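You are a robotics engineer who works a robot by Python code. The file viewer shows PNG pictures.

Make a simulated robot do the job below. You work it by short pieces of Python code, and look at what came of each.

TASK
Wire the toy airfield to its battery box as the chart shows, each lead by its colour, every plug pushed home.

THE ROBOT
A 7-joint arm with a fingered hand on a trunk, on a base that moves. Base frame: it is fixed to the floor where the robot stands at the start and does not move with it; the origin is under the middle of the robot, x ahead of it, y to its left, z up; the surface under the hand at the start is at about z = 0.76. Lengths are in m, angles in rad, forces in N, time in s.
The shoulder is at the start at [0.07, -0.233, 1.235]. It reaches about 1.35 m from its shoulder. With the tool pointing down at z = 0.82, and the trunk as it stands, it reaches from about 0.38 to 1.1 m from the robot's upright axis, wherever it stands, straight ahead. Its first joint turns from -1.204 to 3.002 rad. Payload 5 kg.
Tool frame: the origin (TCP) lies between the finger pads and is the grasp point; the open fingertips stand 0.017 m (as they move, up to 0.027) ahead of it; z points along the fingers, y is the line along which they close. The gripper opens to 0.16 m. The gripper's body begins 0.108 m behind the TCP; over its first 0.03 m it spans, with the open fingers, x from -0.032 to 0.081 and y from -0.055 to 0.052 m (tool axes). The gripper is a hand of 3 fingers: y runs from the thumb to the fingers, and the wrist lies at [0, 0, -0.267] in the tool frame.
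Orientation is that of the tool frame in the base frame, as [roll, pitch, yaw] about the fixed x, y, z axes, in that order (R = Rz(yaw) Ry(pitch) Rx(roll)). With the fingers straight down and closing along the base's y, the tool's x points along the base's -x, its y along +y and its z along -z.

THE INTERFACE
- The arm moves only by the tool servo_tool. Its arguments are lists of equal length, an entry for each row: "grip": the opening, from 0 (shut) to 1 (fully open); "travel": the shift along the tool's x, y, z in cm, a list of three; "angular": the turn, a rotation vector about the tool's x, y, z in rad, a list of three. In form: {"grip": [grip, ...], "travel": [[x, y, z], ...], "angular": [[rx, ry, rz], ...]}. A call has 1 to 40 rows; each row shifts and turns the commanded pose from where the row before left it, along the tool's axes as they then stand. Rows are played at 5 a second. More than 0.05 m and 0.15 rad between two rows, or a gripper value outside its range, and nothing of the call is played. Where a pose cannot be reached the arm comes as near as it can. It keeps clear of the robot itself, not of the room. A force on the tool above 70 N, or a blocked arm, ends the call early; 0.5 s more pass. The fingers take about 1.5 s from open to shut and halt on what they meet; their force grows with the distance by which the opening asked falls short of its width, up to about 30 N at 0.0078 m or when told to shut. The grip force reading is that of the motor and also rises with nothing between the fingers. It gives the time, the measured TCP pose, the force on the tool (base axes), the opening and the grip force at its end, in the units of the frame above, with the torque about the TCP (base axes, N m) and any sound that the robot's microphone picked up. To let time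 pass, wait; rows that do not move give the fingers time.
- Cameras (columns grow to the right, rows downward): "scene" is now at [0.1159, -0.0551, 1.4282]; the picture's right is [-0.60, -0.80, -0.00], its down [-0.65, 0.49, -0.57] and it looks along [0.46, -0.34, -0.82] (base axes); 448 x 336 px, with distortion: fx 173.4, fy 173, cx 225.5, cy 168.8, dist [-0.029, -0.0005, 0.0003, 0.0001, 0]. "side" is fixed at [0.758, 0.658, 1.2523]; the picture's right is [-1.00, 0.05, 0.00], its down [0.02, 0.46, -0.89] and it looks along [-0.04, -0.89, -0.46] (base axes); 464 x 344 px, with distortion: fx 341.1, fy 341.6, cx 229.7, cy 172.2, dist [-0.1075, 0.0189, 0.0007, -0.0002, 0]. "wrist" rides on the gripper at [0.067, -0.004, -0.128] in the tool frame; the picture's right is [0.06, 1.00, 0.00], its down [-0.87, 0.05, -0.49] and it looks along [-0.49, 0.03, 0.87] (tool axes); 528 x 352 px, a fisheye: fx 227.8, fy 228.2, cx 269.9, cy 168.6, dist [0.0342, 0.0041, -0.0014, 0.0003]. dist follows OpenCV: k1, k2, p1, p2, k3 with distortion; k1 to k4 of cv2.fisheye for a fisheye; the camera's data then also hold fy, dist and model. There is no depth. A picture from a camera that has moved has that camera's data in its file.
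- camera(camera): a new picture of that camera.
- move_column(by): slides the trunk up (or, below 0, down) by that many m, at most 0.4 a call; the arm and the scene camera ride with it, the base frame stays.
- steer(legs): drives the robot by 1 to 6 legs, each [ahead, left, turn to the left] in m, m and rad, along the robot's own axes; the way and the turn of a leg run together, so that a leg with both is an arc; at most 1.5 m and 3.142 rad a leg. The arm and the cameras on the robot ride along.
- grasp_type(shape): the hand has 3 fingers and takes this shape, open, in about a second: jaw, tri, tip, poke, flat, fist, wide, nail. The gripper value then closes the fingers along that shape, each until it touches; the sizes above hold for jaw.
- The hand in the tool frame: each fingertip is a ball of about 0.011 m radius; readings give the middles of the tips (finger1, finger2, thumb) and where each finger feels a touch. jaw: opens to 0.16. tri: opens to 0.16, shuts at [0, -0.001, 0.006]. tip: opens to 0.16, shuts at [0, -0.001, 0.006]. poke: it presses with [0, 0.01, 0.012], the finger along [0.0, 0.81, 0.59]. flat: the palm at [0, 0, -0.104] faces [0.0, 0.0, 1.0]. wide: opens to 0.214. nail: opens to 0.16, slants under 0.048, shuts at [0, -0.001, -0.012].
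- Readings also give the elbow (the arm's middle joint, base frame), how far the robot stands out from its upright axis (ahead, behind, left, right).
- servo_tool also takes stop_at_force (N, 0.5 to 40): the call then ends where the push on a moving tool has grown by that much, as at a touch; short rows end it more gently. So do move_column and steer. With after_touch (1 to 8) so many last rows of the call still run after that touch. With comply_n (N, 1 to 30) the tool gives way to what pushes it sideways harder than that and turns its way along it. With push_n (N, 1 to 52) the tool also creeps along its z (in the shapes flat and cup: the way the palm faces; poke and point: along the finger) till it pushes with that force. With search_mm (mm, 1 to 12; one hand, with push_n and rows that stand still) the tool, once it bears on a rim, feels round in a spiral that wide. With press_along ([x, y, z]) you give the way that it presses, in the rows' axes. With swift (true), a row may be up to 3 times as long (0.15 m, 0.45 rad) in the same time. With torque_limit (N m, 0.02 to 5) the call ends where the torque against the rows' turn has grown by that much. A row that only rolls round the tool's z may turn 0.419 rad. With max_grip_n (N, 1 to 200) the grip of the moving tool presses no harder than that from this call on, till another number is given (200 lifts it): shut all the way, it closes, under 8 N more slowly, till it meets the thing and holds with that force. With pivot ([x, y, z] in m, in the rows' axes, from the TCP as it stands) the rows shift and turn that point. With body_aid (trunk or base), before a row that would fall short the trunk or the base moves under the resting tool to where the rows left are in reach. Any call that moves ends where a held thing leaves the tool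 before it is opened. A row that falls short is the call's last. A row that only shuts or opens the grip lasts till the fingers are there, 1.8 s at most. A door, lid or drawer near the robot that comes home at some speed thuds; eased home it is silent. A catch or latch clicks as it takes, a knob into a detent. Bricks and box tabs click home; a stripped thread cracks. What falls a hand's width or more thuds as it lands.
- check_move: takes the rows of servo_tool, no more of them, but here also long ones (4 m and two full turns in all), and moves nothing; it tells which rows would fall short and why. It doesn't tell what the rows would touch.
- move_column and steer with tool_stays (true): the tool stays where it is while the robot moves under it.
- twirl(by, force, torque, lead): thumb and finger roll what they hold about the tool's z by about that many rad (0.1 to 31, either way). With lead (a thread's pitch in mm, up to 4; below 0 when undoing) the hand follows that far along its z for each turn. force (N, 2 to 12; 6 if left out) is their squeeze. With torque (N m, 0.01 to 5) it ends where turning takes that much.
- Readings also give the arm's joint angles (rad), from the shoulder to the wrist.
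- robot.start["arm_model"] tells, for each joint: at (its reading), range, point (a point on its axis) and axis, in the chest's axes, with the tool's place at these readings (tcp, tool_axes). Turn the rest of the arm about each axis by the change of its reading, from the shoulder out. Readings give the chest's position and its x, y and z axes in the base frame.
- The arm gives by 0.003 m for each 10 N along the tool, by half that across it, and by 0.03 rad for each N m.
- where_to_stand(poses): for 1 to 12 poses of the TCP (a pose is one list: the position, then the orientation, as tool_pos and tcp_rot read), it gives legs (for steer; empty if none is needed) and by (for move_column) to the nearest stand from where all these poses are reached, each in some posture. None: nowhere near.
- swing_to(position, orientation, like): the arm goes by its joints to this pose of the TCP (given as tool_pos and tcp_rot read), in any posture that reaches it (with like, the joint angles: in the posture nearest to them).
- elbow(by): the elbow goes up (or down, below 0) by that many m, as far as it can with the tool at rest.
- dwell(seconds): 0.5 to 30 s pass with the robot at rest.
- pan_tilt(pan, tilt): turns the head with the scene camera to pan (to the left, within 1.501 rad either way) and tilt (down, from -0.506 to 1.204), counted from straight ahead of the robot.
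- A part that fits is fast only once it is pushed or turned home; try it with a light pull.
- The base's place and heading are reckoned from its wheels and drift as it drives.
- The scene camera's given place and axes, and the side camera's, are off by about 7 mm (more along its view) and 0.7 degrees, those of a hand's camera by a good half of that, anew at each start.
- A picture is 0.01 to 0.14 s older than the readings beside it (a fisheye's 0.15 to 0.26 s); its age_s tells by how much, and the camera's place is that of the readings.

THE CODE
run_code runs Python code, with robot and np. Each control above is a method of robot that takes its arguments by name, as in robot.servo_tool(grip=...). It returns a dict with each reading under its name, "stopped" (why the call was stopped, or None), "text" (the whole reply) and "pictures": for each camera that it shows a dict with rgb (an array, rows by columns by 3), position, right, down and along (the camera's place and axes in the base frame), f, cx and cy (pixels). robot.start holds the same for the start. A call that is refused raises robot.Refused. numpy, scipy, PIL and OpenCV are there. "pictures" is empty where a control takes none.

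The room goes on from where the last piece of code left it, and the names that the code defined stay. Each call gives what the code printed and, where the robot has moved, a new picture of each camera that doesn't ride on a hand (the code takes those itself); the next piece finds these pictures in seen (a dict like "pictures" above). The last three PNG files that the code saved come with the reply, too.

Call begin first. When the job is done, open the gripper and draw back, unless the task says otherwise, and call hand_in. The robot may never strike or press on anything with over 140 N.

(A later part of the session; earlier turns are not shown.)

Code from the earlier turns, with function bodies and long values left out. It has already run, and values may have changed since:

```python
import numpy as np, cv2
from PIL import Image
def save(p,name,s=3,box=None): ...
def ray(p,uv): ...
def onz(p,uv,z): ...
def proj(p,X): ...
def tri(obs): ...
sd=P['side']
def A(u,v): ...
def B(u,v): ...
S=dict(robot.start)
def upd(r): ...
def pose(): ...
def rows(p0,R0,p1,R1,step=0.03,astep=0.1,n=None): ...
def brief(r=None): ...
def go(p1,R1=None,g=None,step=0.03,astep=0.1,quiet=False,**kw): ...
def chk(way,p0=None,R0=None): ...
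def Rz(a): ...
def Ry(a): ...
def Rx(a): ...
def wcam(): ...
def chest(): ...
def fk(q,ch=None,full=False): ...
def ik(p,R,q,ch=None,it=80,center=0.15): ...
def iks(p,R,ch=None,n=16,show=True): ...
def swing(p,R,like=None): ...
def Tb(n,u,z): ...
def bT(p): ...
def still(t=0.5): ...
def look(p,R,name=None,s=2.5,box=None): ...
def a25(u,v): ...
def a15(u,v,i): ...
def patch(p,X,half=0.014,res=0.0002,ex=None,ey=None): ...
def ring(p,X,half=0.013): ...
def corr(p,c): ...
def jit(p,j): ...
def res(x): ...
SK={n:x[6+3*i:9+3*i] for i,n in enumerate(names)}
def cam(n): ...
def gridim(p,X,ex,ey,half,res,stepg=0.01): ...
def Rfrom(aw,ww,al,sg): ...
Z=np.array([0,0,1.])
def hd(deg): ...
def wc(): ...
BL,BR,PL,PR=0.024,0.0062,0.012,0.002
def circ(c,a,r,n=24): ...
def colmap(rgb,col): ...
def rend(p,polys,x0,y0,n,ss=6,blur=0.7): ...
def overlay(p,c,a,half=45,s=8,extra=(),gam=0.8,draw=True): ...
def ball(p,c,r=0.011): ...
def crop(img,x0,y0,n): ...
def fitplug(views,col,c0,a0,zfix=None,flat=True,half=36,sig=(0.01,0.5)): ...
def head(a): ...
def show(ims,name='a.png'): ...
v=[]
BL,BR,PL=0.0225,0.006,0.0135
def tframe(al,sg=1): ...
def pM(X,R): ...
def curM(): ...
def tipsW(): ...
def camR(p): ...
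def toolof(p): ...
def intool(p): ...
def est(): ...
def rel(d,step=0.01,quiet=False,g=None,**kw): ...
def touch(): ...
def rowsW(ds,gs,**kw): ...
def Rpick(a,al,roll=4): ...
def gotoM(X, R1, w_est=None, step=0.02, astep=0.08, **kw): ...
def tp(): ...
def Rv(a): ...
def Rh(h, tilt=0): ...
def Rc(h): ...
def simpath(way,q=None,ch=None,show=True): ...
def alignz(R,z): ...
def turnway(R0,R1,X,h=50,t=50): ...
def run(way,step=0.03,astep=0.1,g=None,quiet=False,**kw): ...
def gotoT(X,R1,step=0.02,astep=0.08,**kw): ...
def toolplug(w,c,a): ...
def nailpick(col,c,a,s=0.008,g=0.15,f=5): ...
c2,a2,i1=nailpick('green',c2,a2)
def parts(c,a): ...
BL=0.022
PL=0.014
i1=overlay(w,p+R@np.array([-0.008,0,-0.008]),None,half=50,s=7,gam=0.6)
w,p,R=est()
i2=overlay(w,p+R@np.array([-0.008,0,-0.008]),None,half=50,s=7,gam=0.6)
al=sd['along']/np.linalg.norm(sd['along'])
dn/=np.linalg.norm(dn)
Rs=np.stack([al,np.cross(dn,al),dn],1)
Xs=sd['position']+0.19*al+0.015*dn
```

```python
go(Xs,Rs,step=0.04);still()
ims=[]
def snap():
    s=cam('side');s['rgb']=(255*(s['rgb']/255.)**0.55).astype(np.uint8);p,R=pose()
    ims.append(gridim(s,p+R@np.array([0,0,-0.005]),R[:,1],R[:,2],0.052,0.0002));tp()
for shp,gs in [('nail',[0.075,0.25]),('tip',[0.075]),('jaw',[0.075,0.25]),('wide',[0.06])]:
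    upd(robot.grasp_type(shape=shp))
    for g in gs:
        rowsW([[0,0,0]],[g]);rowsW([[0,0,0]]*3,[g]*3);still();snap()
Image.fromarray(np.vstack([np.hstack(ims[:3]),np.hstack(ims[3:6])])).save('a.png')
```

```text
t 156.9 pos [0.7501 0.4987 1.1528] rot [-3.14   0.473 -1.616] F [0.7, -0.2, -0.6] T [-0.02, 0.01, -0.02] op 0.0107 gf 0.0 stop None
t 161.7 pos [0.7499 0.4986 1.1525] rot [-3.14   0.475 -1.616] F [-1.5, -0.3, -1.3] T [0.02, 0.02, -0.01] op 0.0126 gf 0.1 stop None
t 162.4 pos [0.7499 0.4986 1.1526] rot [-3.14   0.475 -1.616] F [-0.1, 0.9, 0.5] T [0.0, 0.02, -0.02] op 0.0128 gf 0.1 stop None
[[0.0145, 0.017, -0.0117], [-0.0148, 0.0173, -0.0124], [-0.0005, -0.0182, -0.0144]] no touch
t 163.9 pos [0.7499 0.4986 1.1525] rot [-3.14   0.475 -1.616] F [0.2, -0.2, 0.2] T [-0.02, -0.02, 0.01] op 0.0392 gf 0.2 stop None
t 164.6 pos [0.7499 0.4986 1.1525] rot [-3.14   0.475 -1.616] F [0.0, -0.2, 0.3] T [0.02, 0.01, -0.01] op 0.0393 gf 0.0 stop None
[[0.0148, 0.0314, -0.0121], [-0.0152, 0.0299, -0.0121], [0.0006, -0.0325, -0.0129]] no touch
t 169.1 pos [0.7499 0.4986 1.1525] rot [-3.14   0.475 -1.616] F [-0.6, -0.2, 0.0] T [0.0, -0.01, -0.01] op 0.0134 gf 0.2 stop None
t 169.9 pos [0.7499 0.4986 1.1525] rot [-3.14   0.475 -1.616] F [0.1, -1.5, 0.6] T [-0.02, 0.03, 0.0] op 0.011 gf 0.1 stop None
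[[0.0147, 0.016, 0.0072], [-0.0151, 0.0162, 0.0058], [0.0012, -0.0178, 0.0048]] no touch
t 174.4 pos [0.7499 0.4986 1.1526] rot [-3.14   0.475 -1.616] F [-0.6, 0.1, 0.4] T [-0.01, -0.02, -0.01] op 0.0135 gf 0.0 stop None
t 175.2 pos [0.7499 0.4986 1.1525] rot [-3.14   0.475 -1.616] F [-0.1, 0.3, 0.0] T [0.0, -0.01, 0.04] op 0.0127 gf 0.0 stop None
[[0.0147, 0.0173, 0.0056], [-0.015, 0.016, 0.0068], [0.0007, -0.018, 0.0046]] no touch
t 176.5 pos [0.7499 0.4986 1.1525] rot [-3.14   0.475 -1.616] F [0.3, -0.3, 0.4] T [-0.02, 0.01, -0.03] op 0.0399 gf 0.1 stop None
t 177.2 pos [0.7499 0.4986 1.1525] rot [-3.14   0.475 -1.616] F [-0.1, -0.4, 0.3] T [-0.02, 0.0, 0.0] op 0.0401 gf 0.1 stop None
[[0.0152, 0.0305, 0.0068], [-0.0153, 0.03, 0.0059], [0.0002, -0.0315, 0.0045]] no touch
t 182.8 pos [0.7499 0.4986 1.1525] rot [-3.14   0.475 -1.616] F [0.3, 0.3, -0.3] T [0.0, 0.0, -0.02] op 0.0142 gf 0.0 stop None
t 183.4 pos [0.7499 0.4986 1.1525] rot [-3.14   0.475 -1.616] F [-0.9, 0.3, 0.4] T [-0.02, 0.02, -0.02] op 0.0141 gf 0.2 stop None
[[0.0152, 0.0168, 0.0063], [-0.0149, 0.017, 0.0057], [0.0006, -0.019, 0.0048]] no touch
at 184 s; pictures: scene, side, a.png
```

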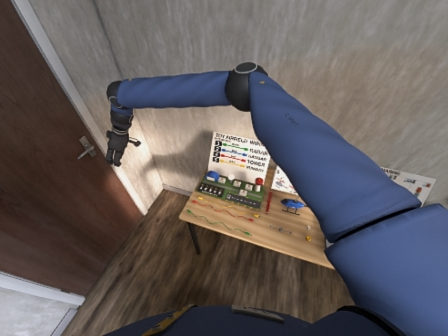

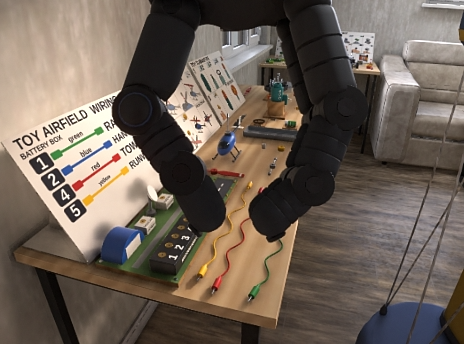

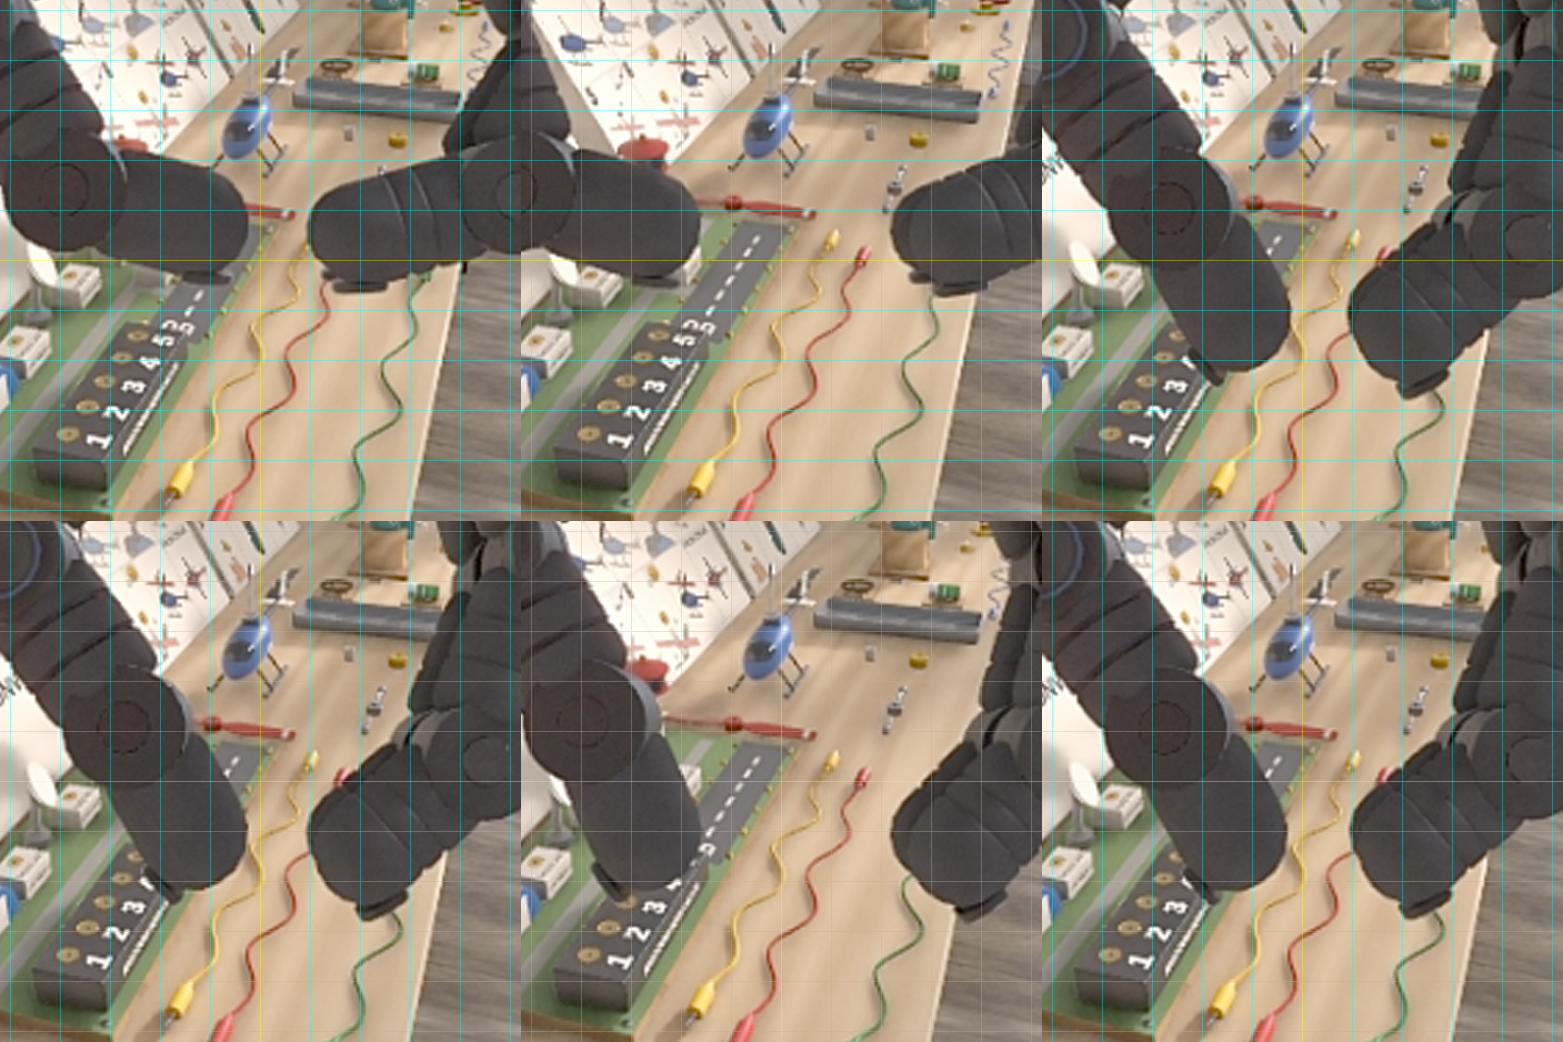

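```python
go(Tb(.587,.425,.90),Rc(256),step=0.04,quiet=True)
upd(robot.grasp_type(shape='nail'));rowsW([[0,0,0]],[0.16]);rowsW([[0,0,0]]*3,[0.16]*3)
go(Tb(.587,.425,.79),Rc(256),quiet=True);still()
w,p,R=est();c2,a2=fitplug([w],'green',c2,a2,zfix=0.766)
c2,a2,i1=nailpick('green',c2,a2,s=0.0)
rowsW([[0,0,0]]*8,[0.15]*8,push_n=3);tp()
rowsW([[0,0,0]]*10,[0.0]*10,push_n=3,max_grip_n=15);tp()
w,p,R=est();i2=overlay(w,p+R@np.array([0,0,-0.008]),None,half=50,s=7,gam=0.6)
show([i1,i2]);save(cam('side'),'b.png',8,(190,220,330,330))
```

```text
t 190.2 pos [0.6973 0.1976 0.8972] rot [-3.141 -0.002 -2.167] F [0.0, -0.4, 0.1] T [0.04, 0.0, 0.01] op 0.0261 gf 0.1 stop None
t 190.9 pos [0.6973 0.1976 0.8972] rot [-3.141 -0.002 -2.167] F [1.1, 1.3, -0.2] T [-0.01, -0.01, -0.01] op 0.0252 gf 0.1 stop None
plug [0.5836 0.427  0.766 ] 78.60602706027863 (array([ 0.0015, -0.0009,  0.0093]), array([-1.    ,  0.0007, -0.0001]))
plug [0.5843 0.4271 0.766 ] 78.51008522541532 (array([-0.    , -0.0016,  0.0011]), array([-1.    , -0.0005,  0.004 ]))
t 196.9 pos [0.6926 0.2019 0.7607] rot [-3.139  0.004 -2.12 ] F [1.7, 0.1, 0.9] T [0.02, 0.01, -0.06] op 0.024 gf 0.1 stop None
[[0.0149, 0.0231, -0.0104], [-0.015, 0.0231, -0.0126], [0.0007, -0.0245, -0.0133]] no touch
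t 198.7 pos [0.6922 0.2024 0.7592] rot [-3.139  0.004 -2.12 ] F [0.4, 1.5, 2.0] T [0.05, 0.04, -0.02] op 0.0244 gf 0.1 stop None
[[0.0151, 0.0233, -0.0123], [-0.0153, 0.0218, -0.0123], [0.0007, -0.0245, -0.0133]] [[0.0182, 0.0186, -0.0015], [-0.0134, 0.018, -0.0008], None]
t 201.3 pos [0.6939 0.2021 0.7581] rot [-3.139  0.004 -2.12 ] F [-1.0, -0.4, 3.3] T [0.04, 0.0, -0.01] op 0.0072 gf 15.0 stop None
[[0.0156, 0.0128, -0.0133], [-0.0149, 0.0111, -0.0116], [0.0006, -0.0148, -0.0142]] [[0.0114, 0.0077, -0.0092], [-0.012, 0.0063, -0.0093], [0.0, -0.0072, -0.0112]]
at 201 s; pictures: scene, side, a.png, b.png
```

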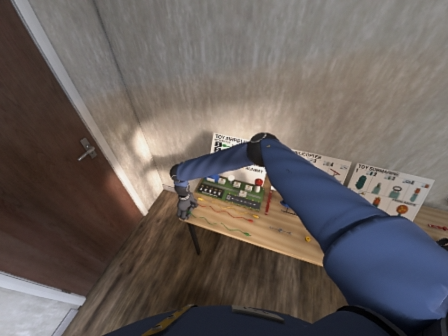

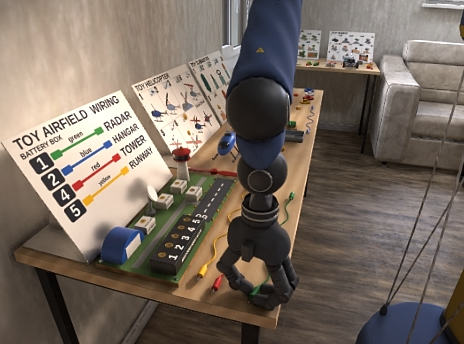

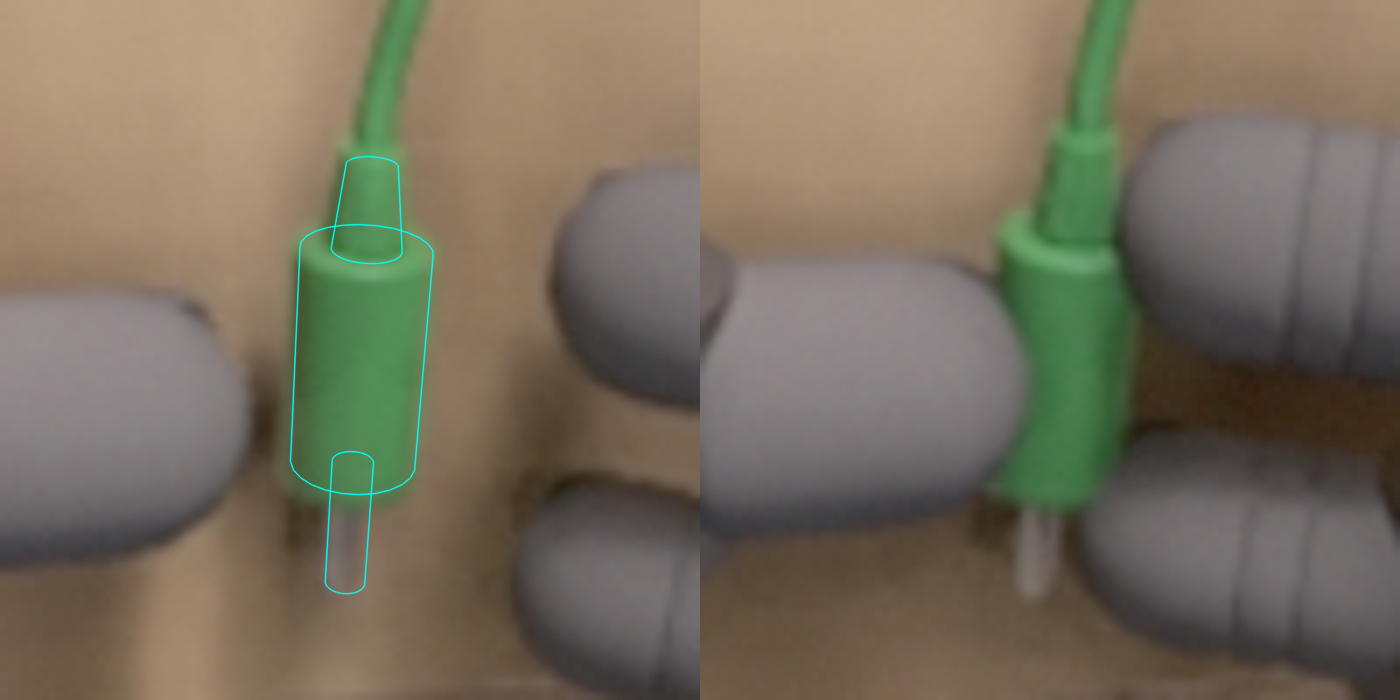

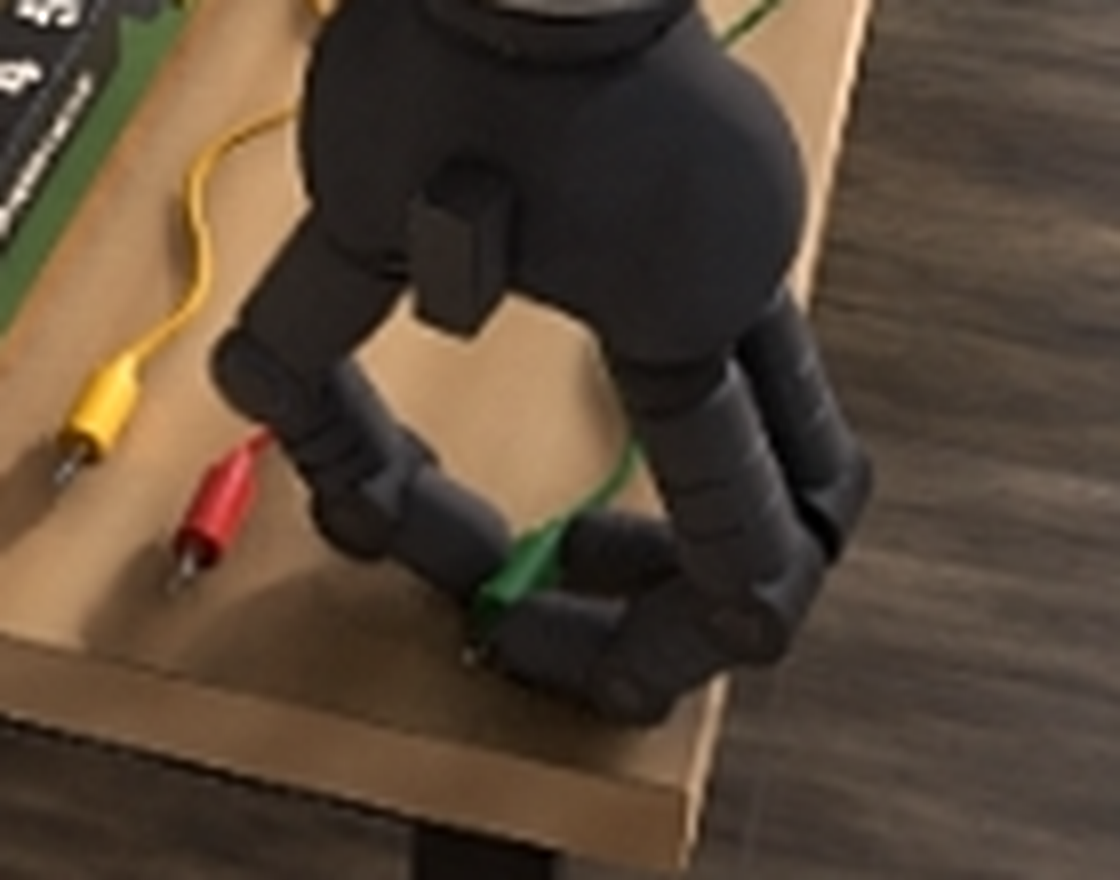

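```python
rel([0,0,0.016],step=0.008);tp()
for i in range(4):
    still(1.0);tp();print(S['opening'],S['gripper_force'])
w,p,R=est();i2=overlay(w,p+R@np.array([0,0,-0.008]),None,half=50,s=7,gam=0.6)
show([i2]);save(cam('side'),'b.png',8,(190,220,330,330))
```

```text
t 202.2 pos [0.6925 0.2016 0.7731] rot [-3.139  0.006 -2.12 ] F [-0.7, 0.3, 0.6] T [-0.01, -0.01, 0.03] op 0.0069 gf 15.0 stop None
[[0.0156, 0.0128, -0.0133], [-0.0149, 0.0111, -0.0116], [0.0006, -0.0148, -0.0142]] [[0.0125, 0.0049, -0.0104], [-0.0107, 0.0055, -0.01], [0.0001, -0.0069, -0.0111]]
[[0.0156, 0.0128, -0.0133], [-0.0149, 0.0111, -0.0116], [0.0006, -0.0148, -0.0142]] [[0.0118, 0.0057, -0.0098], [-0.011, 0.0053, -0.0096], [-0.0005, -0.0072, -0.011]]
0.0069 15.1
[[0.0156, 0.0128, -0.0133], [-0.0149, 0.0111, -0.0116], [0.0006, -0.0148, -0.0142]] [[0.0115, 0.0067, -0.0102], [-0.0104, 0.0053, -0.0102], [0.0007, -0.0076, -0.011]]
0.0069 14.5
[[0.0156, 0.0128, -0.0133], [-0.0149, 0.0111, -0.0116], [0.0006, -0.0148, -0.0142]] [[0.012, 0.0064, -0.0096], [-0.0106, 0.004, -0.0102], [0.0002, -0.0069, -0.011]]
0.0069 15.2
[[0.0156, 0.0128, -0.0133], [-0.0149, 0.0111, -0.0116], [0.0006, -0.0148, -0.0142]] [[0.0119, 0.0053, -0.0096], [-0.0108, 0.0052, -0.0099], [0.0006, -0.0069, -0.0105]]
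0.0069 15.0
at 206 s; pictures: scene, side, a.png, b.png
```

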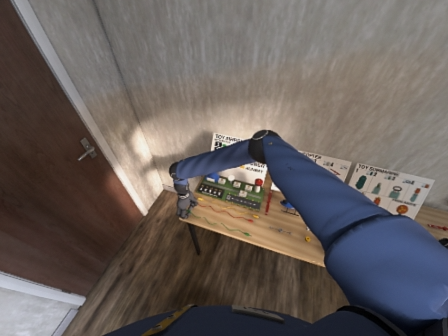

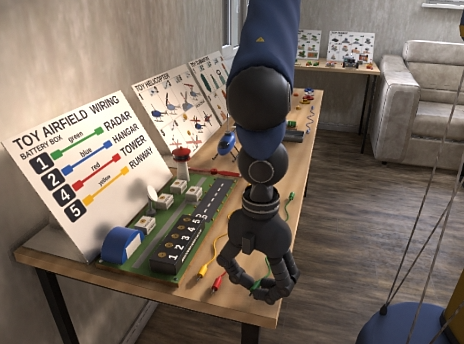

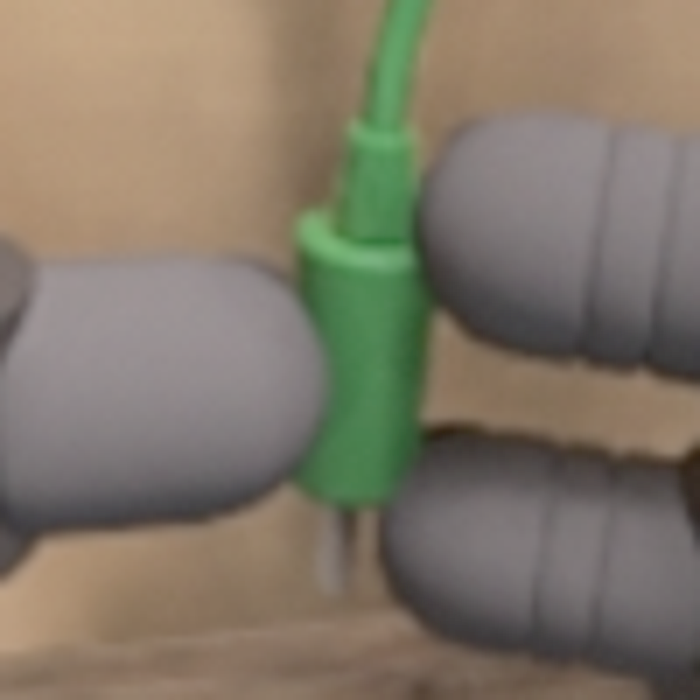

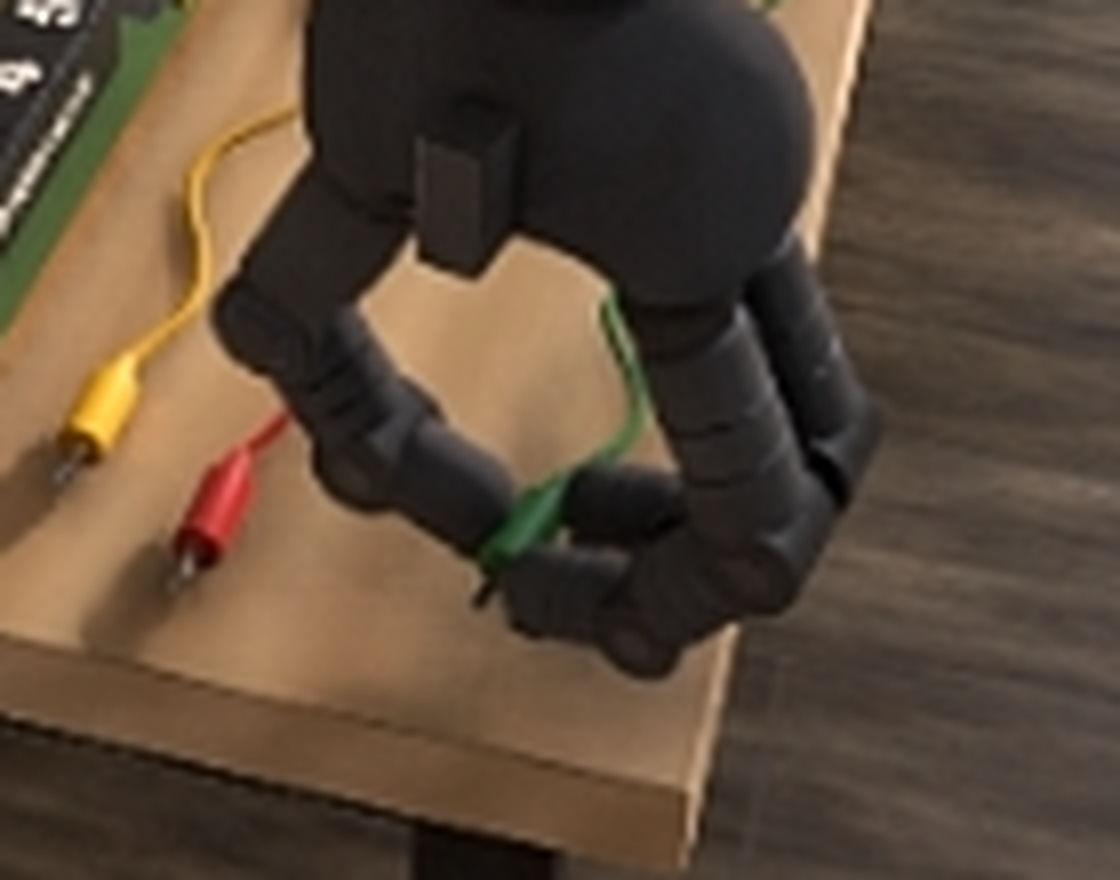

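```python
Xg=Tb(.63,.37,.87)
go(Tb(.60,.40,.82),step=0.015,quiet=True);tp()
way=[(Xg,pose()[1])]+turnway(pose()[1],Rh(45,0),Xg)
chk(way+[(SK['s1']+.025*Z,Rh(45,0))])
run(way,step=0.02);still();tp()
w,p,R=est();save(w,'a.png',2.5);save(cam('side'),'b.png',4,(100,120,400,344))
```

```text
[[0.0156, 0.0128, -0.0133], [-0.0149, 0.0111, -0.0116], [0.0006, -0.0148, -0.0142]] [[0.0119, 0.0061, -0.0103], [-0.0112, 0.0052, -0.0093], [-0.0001, -0.0072, -0.0115]]
25 every row is in reach
fingertips at the last pose, as now bent (base frame): [[0.868, 0.11, 0.842], [0.869, 0.111, 0.812], [0.855, 0.135, 0.827]]
t 221.0 pos [0.7191 0.1327 0.8729] rot [ 1.415 -1.564  2.168] F [-0.2, -0.2, 0.1] T [-0.06, 0.03, 0.03] op 0.0054 gf 14.6 stop None
[0.33, 0.365, -1.363, 1.573, 0.831, -0.12, 2.032] [ 0.37 -0.29  1.  ]
[[0.0146, 0.0117, -0.0127], [-0.0156, 0.0121, -0.012], [0.0006, -0.0148, -0.0142]] [[0.0115, 0.0052, -0.0068], [-0.0105, 0.0048, -0.0078], [-0.0003, -0.0065, -0.0093]]
at 223 s; pictures: scene, side, a.png, b.png
```

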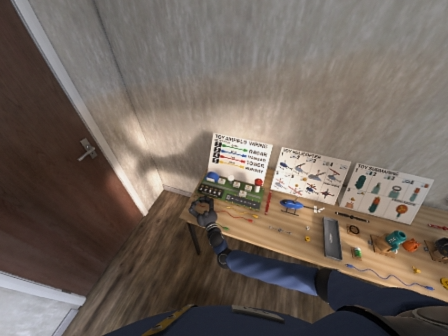

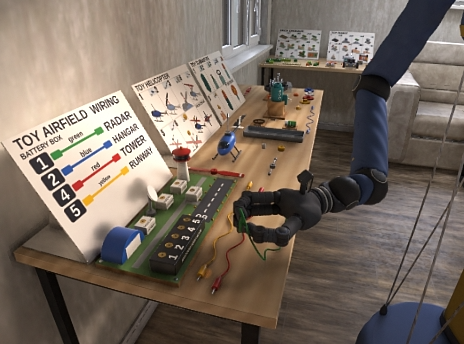

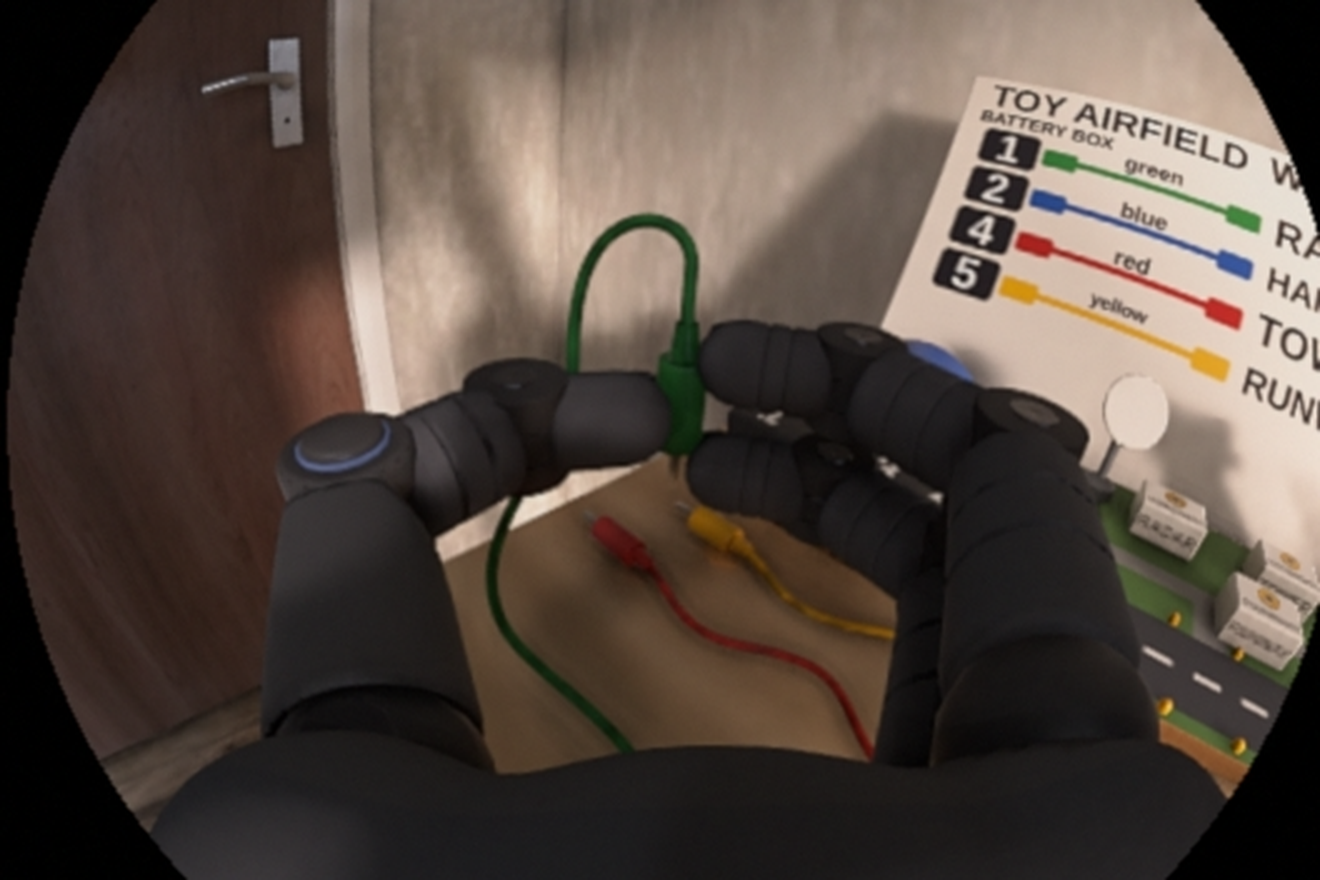

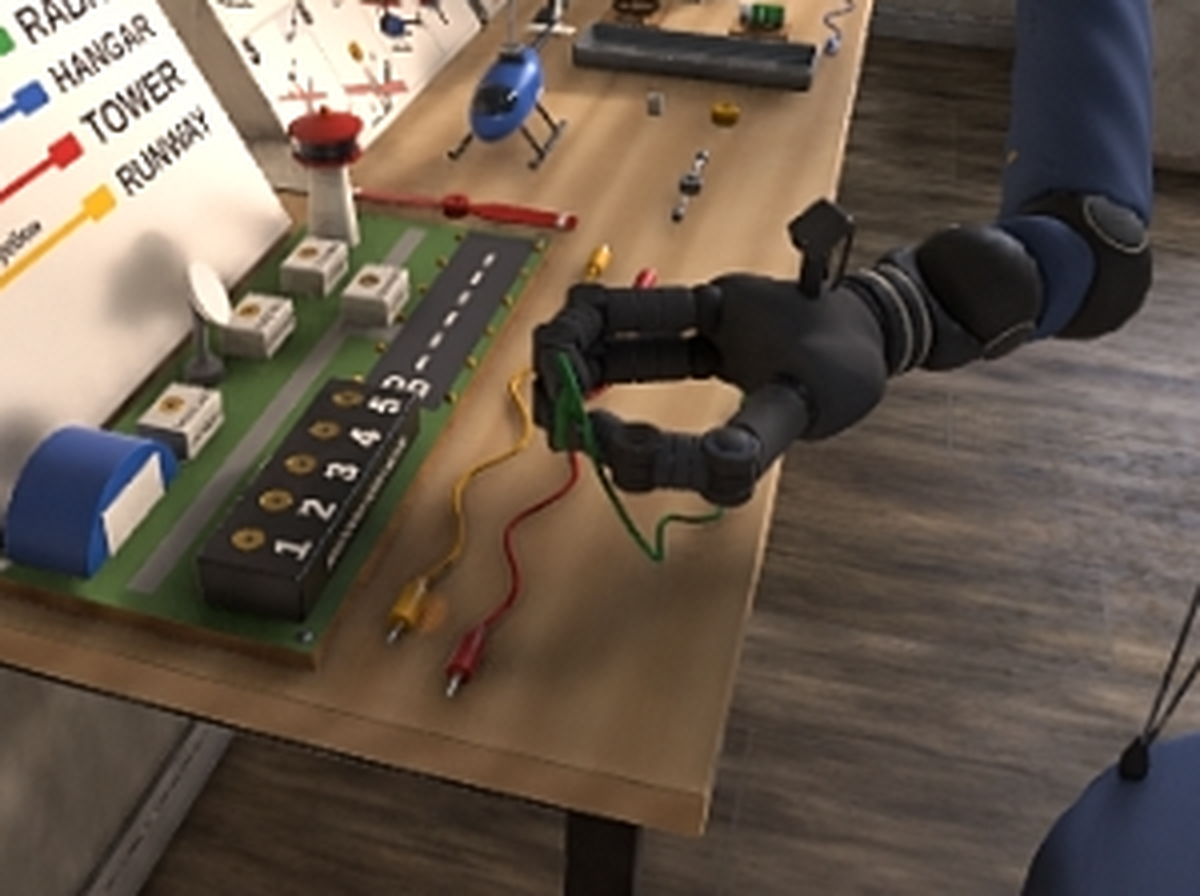

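```python
rel([0,0,-0.04],step=0.02);tp();ims=[]
for i in range(3):
    still(1.5);tp();print(S['opening'],S['gripper_force'])
    w,p,R=est();ims.append(overlay(intool(w),np.array([0,0,-0.008]),None,half=45,s=5,gam=0.5))
show(ims);save(cam('side'),'b.png',8,(190,180,330,300))
```

```text
t 224.5 pos [0.7179 0.1316 0.8304] rot [ 2.93  -1.565  0.651] F [-0.1, -0.1, 0.4] T [0.06, -0.01, 0.03] op 0.0054 gf 15.0 stop None
[[0.0146, 0.0117, -0.0127], [-0.0156, 0.0121, -0.012], [0.0006, -0.0148, -0.0142]] [[0.0128, 0.0042, -0.0064], [-0.0101, 0.0051, -0.0081], [-0.0005, -0.0053, -0.0091]]
[[0.0146, 0.0117, -0.0127], [-0.0156, 0.0121, -0.012], [0.0006, -0.0148, -0.0142]] [[0.0121, 0.0047, -0.0063], [-0.0113, 0.0054, -0.0071], [0.0005, -0.0056, -0.0099]]
0.0054 15.1
[[0.0146, 0.0117, -0.0127], [-0.0156, 0.0121, -0.012], [0.0006, -0.0148, -0.0142]] [[0.012, 0.0043, -0.0063], [-0.0111, 0.0053, -0.0082], [-0.0007, -0.0061, -0.0095]]
0.0054 14.6
[[0.0146, 0.0117, -0.0127], [-0.0156, 0.0121, -0.012], [0.0006, -0.0148, -0.0142]] [[0.0124, 0.0048, -0.0064], [-0.011, 0.0052, -0.0085], [0.0003, -0.0061, -0.009]]
0.0054 15.5
at 230 s; pictures: scene, side, a.png, b.png
```

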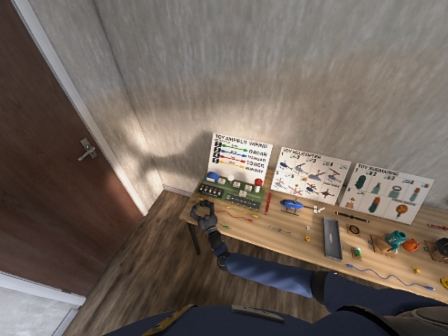

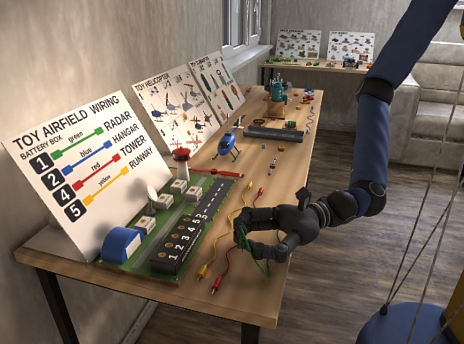

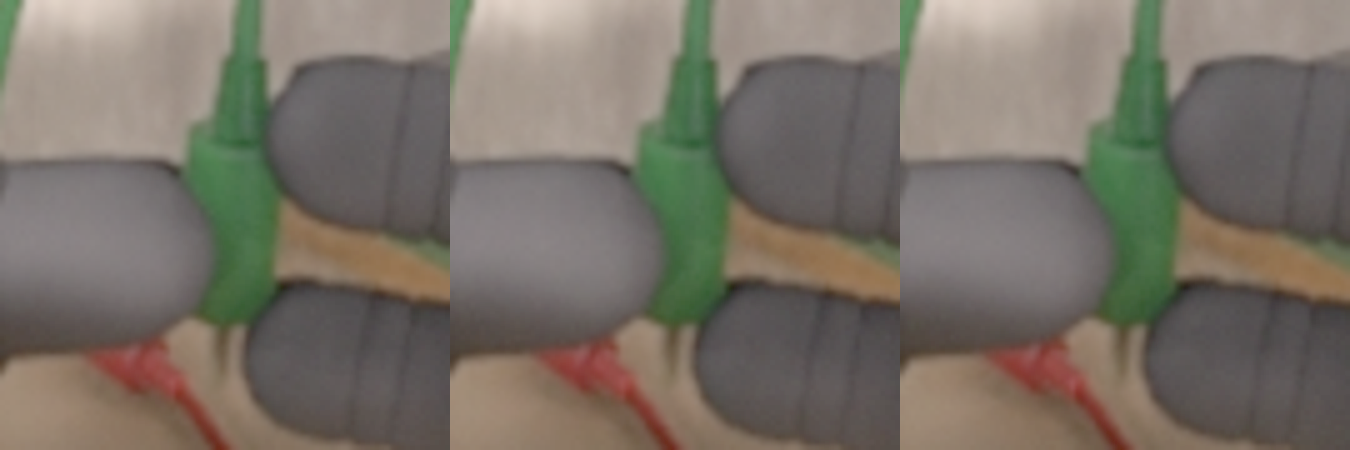

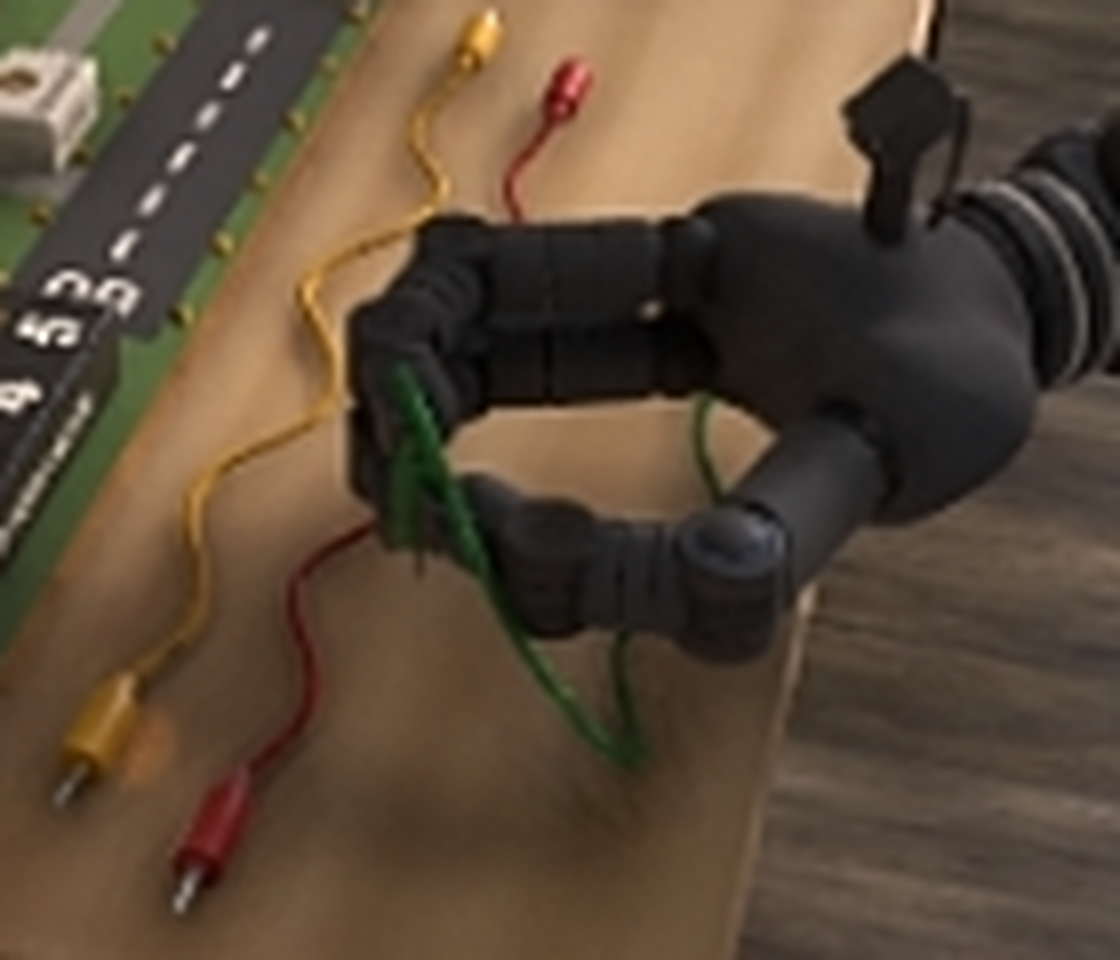

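```python
DIM=dict(BL=0.023,BR=0.006,RL=0.009,R1=0.0032,R2=0.0024)
def parts(c,a):
    D=DIM;h=D['BL']/2
    return [np.vstack([circ(c+a*h,a,D['BR']),circ(c-a*h,a,D['BR'])]),np.vstack([circ(c-a*h,a,D['R1']),circ(c-a*(h+D['RL']),a,D['R2'])]),np.vstack([circ(c+a*h,a,PR),circ(c+a*(h+PL),a,PR)])]
PL=0.013
c,a=fitplug(v,'green',Tb(0.5866,0.4269,0.766),hd(87),zfix=0.766)
ims=[]
for p_ in v:
    im,Q=patch(p_,c,0.034,0.0001,a,np.cross(Z,a));im=im.copy()
    for k in range(-34,35,2): cv2.line(im,(340+k*10,520),(340+k*10,535 if k%10 else 560),(255,255,255),1)
    ims.append(im[180:580])
Image.fromarray(np.vstack(ims)).resize((1362,1600),Image.LANCZOS).save('a.png')
wt=intool(w)
show([overlay(wt,np.array([0.001,-0.001,-0.005]),np.array([-1,0,0.]),half=45,s=9,gam=0.5,draw=d) for d in (False,True)],'b.png')
print(proj(wt,np.array([0.001,-0.001,-0.005])))
```

```text
[269.9494 158.7649]
at 230 s; pictures: a.png, b.png
```

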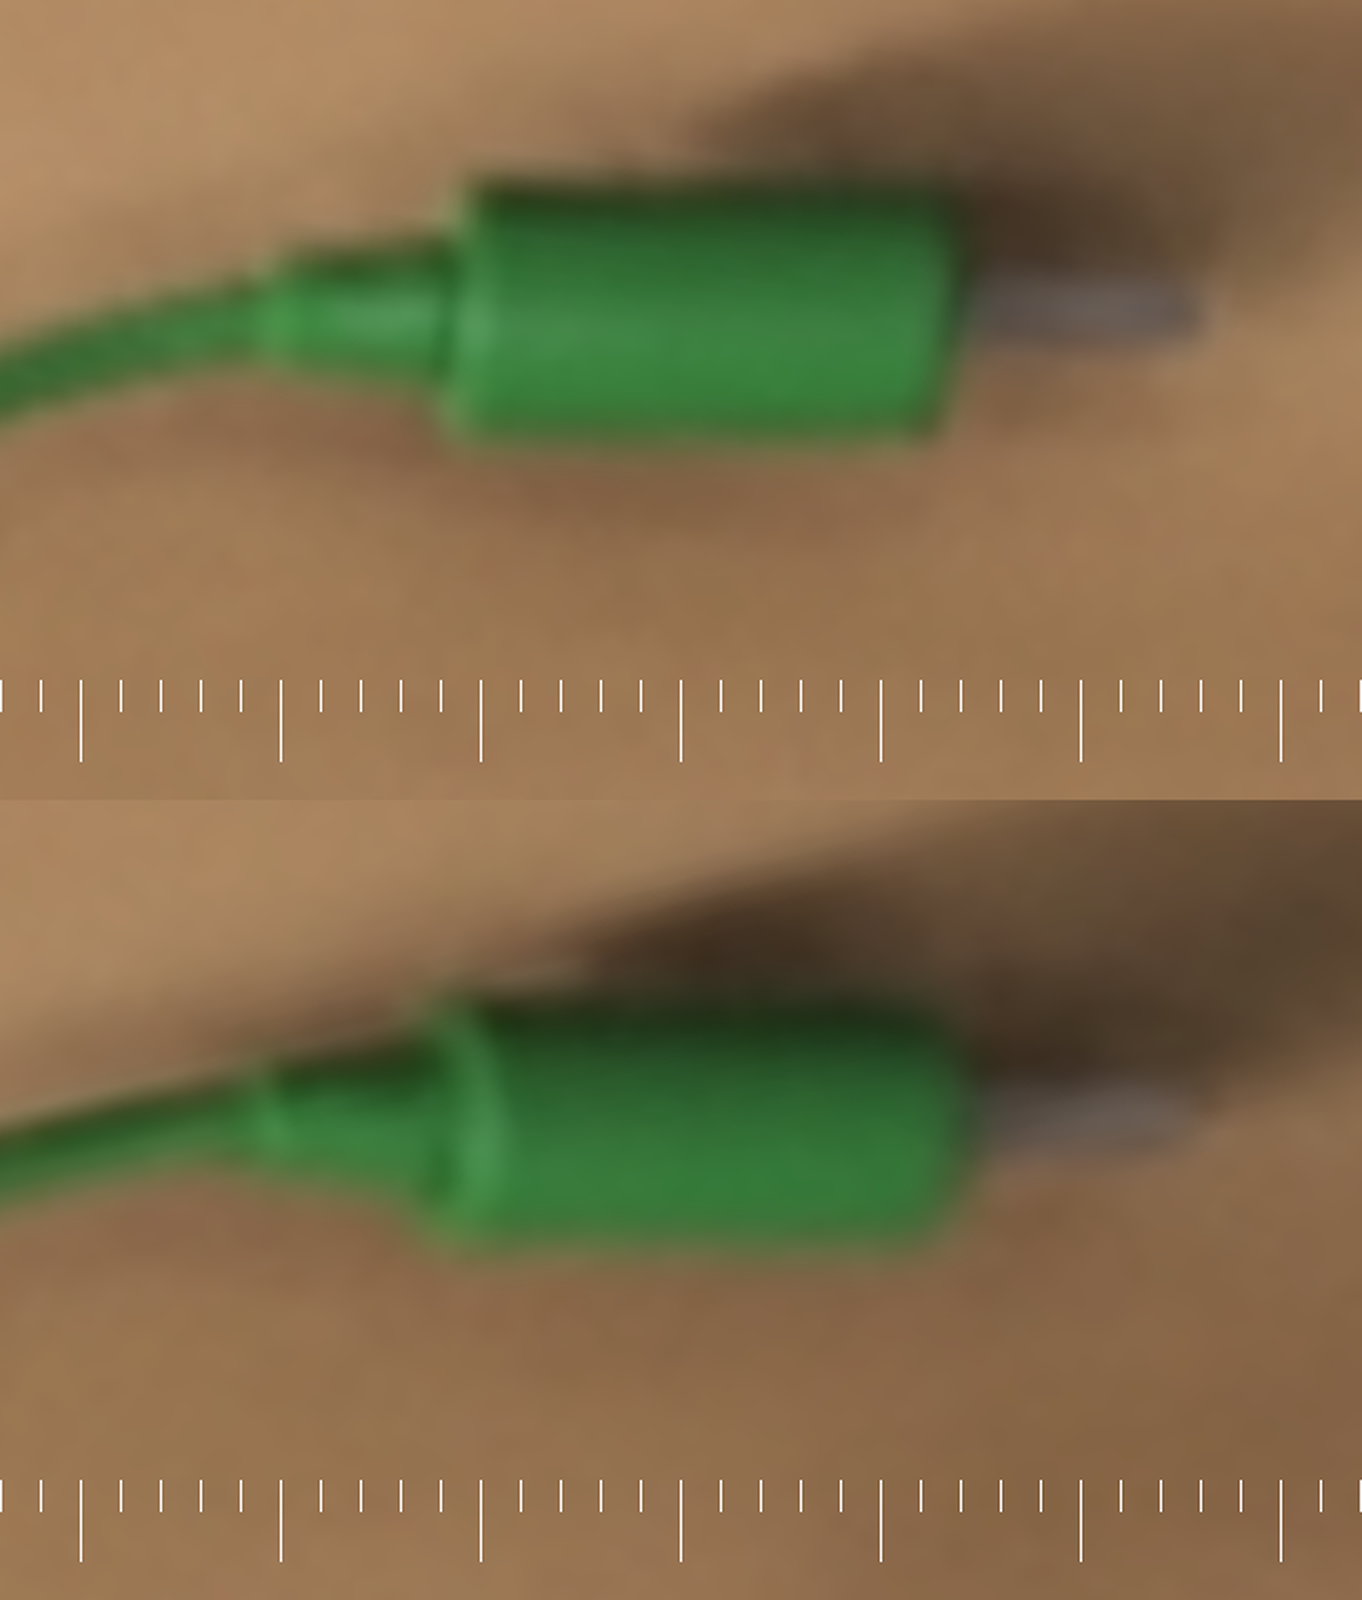

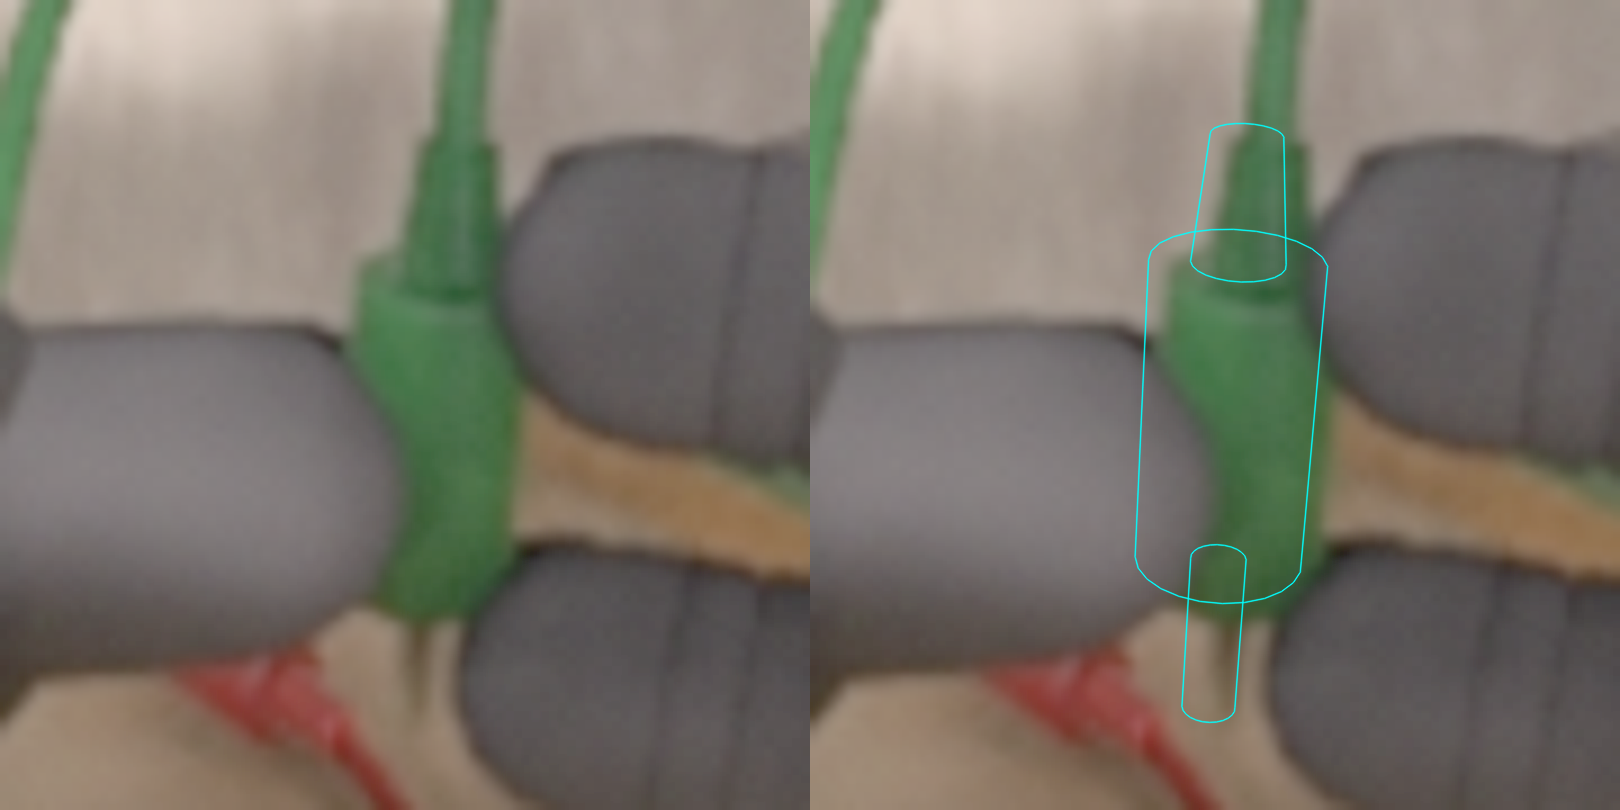

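```python
DIM['BL']=0.024;PL=0.014
Xg=Tb(.62,.37,.86)
way=[(Xg,pose()[1])]+turnway(pose()[1],Rc(262),Xg)
run(way,step=0.02);tp()
go(Tb(.60,.405,.78),Rc(262),step=0.015,quiet=True);tp()
rel([0,0,-0.025],step=0.003,stop_at_force=2);tp()
rowsW([[0,0,0]]*3,[0.08,0.16,0.16]);rel([0,0,0.02],step=0.005,quiet=True);still()
w,p,R=est();c2,a2=fitplug([w],'green',Tb(.60,.405,.766),hd(82),zfix=0.766);print(bT(c2),head(a2))
show([overlay(w,c2,a2,half=50,s=7,gam=0.6)])
```

```text
t 243.0 pos [0.7107 0.1358 0.86  ] rot [-3.14   0.004 -2.061] F [-0.4, -0.5, -0.6] T [0.03, 0.0, 0.01] op 0.0043 gf 15.6 stop None
[1.4, 0.079, -1.967, 1.442, -1.138, -0.124, 0.291] [ 0.67 -0.02  1.4 ]
[[0.0146, 0.0129, -0.0121], [-0.0148, 0.0108, -0.0126], [-0.0004, -0.014, -0.0143]] [[0.0115, 0.0051, -0.0064], [-0.0113, 0.0036, -0.006], [0.0013, -0.006, -0.0074]]
[[0.0146, 0.0129, -0.0121], [-0.0148, 0.0108, -0.0126], [-0.0004, -0.014, -0.0143]] [[0.0122, 0.0045, -0.0061], [-0.011, 0.0037, -0.0062], [0.001, -0.0056, -0.0065]]
t 247.0 pos [0.7023 0.1757 0.7611] rot [ 3.141  0.001 -2.062] F [0.1, 0.4, 0.4] T [-0.03, -0.05, 0.03] op 0.0043 gf 14.9 stop stopped in row 8: the force on the tool changed by as much as was asked; the commanded pose now lies on the row's line, as far along as the tool got
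[[0.0146, 0.0129, -0.0121], [-0.0148, 0.0108, -0.0126], [-0.0004, -0.014, -0.0143]] [[0.0124, 0.0048, -0.0057], [-0.011, 0.004, -0.0064], [0.001, -0.0058, -0.0069]]
t 248.9 pos [0.7023 0.1757 0.7609] rot [ 3.14   0.002 -2.063] F [0.1, 0.1, -0.4] T [0.01, -0.01, 0.02] op 0.0248 gf 0.1 stop None
[0.5941 0.406  0.766 ] 47.66083361479123
at 251 s; pictures: scene, side, a.png
```

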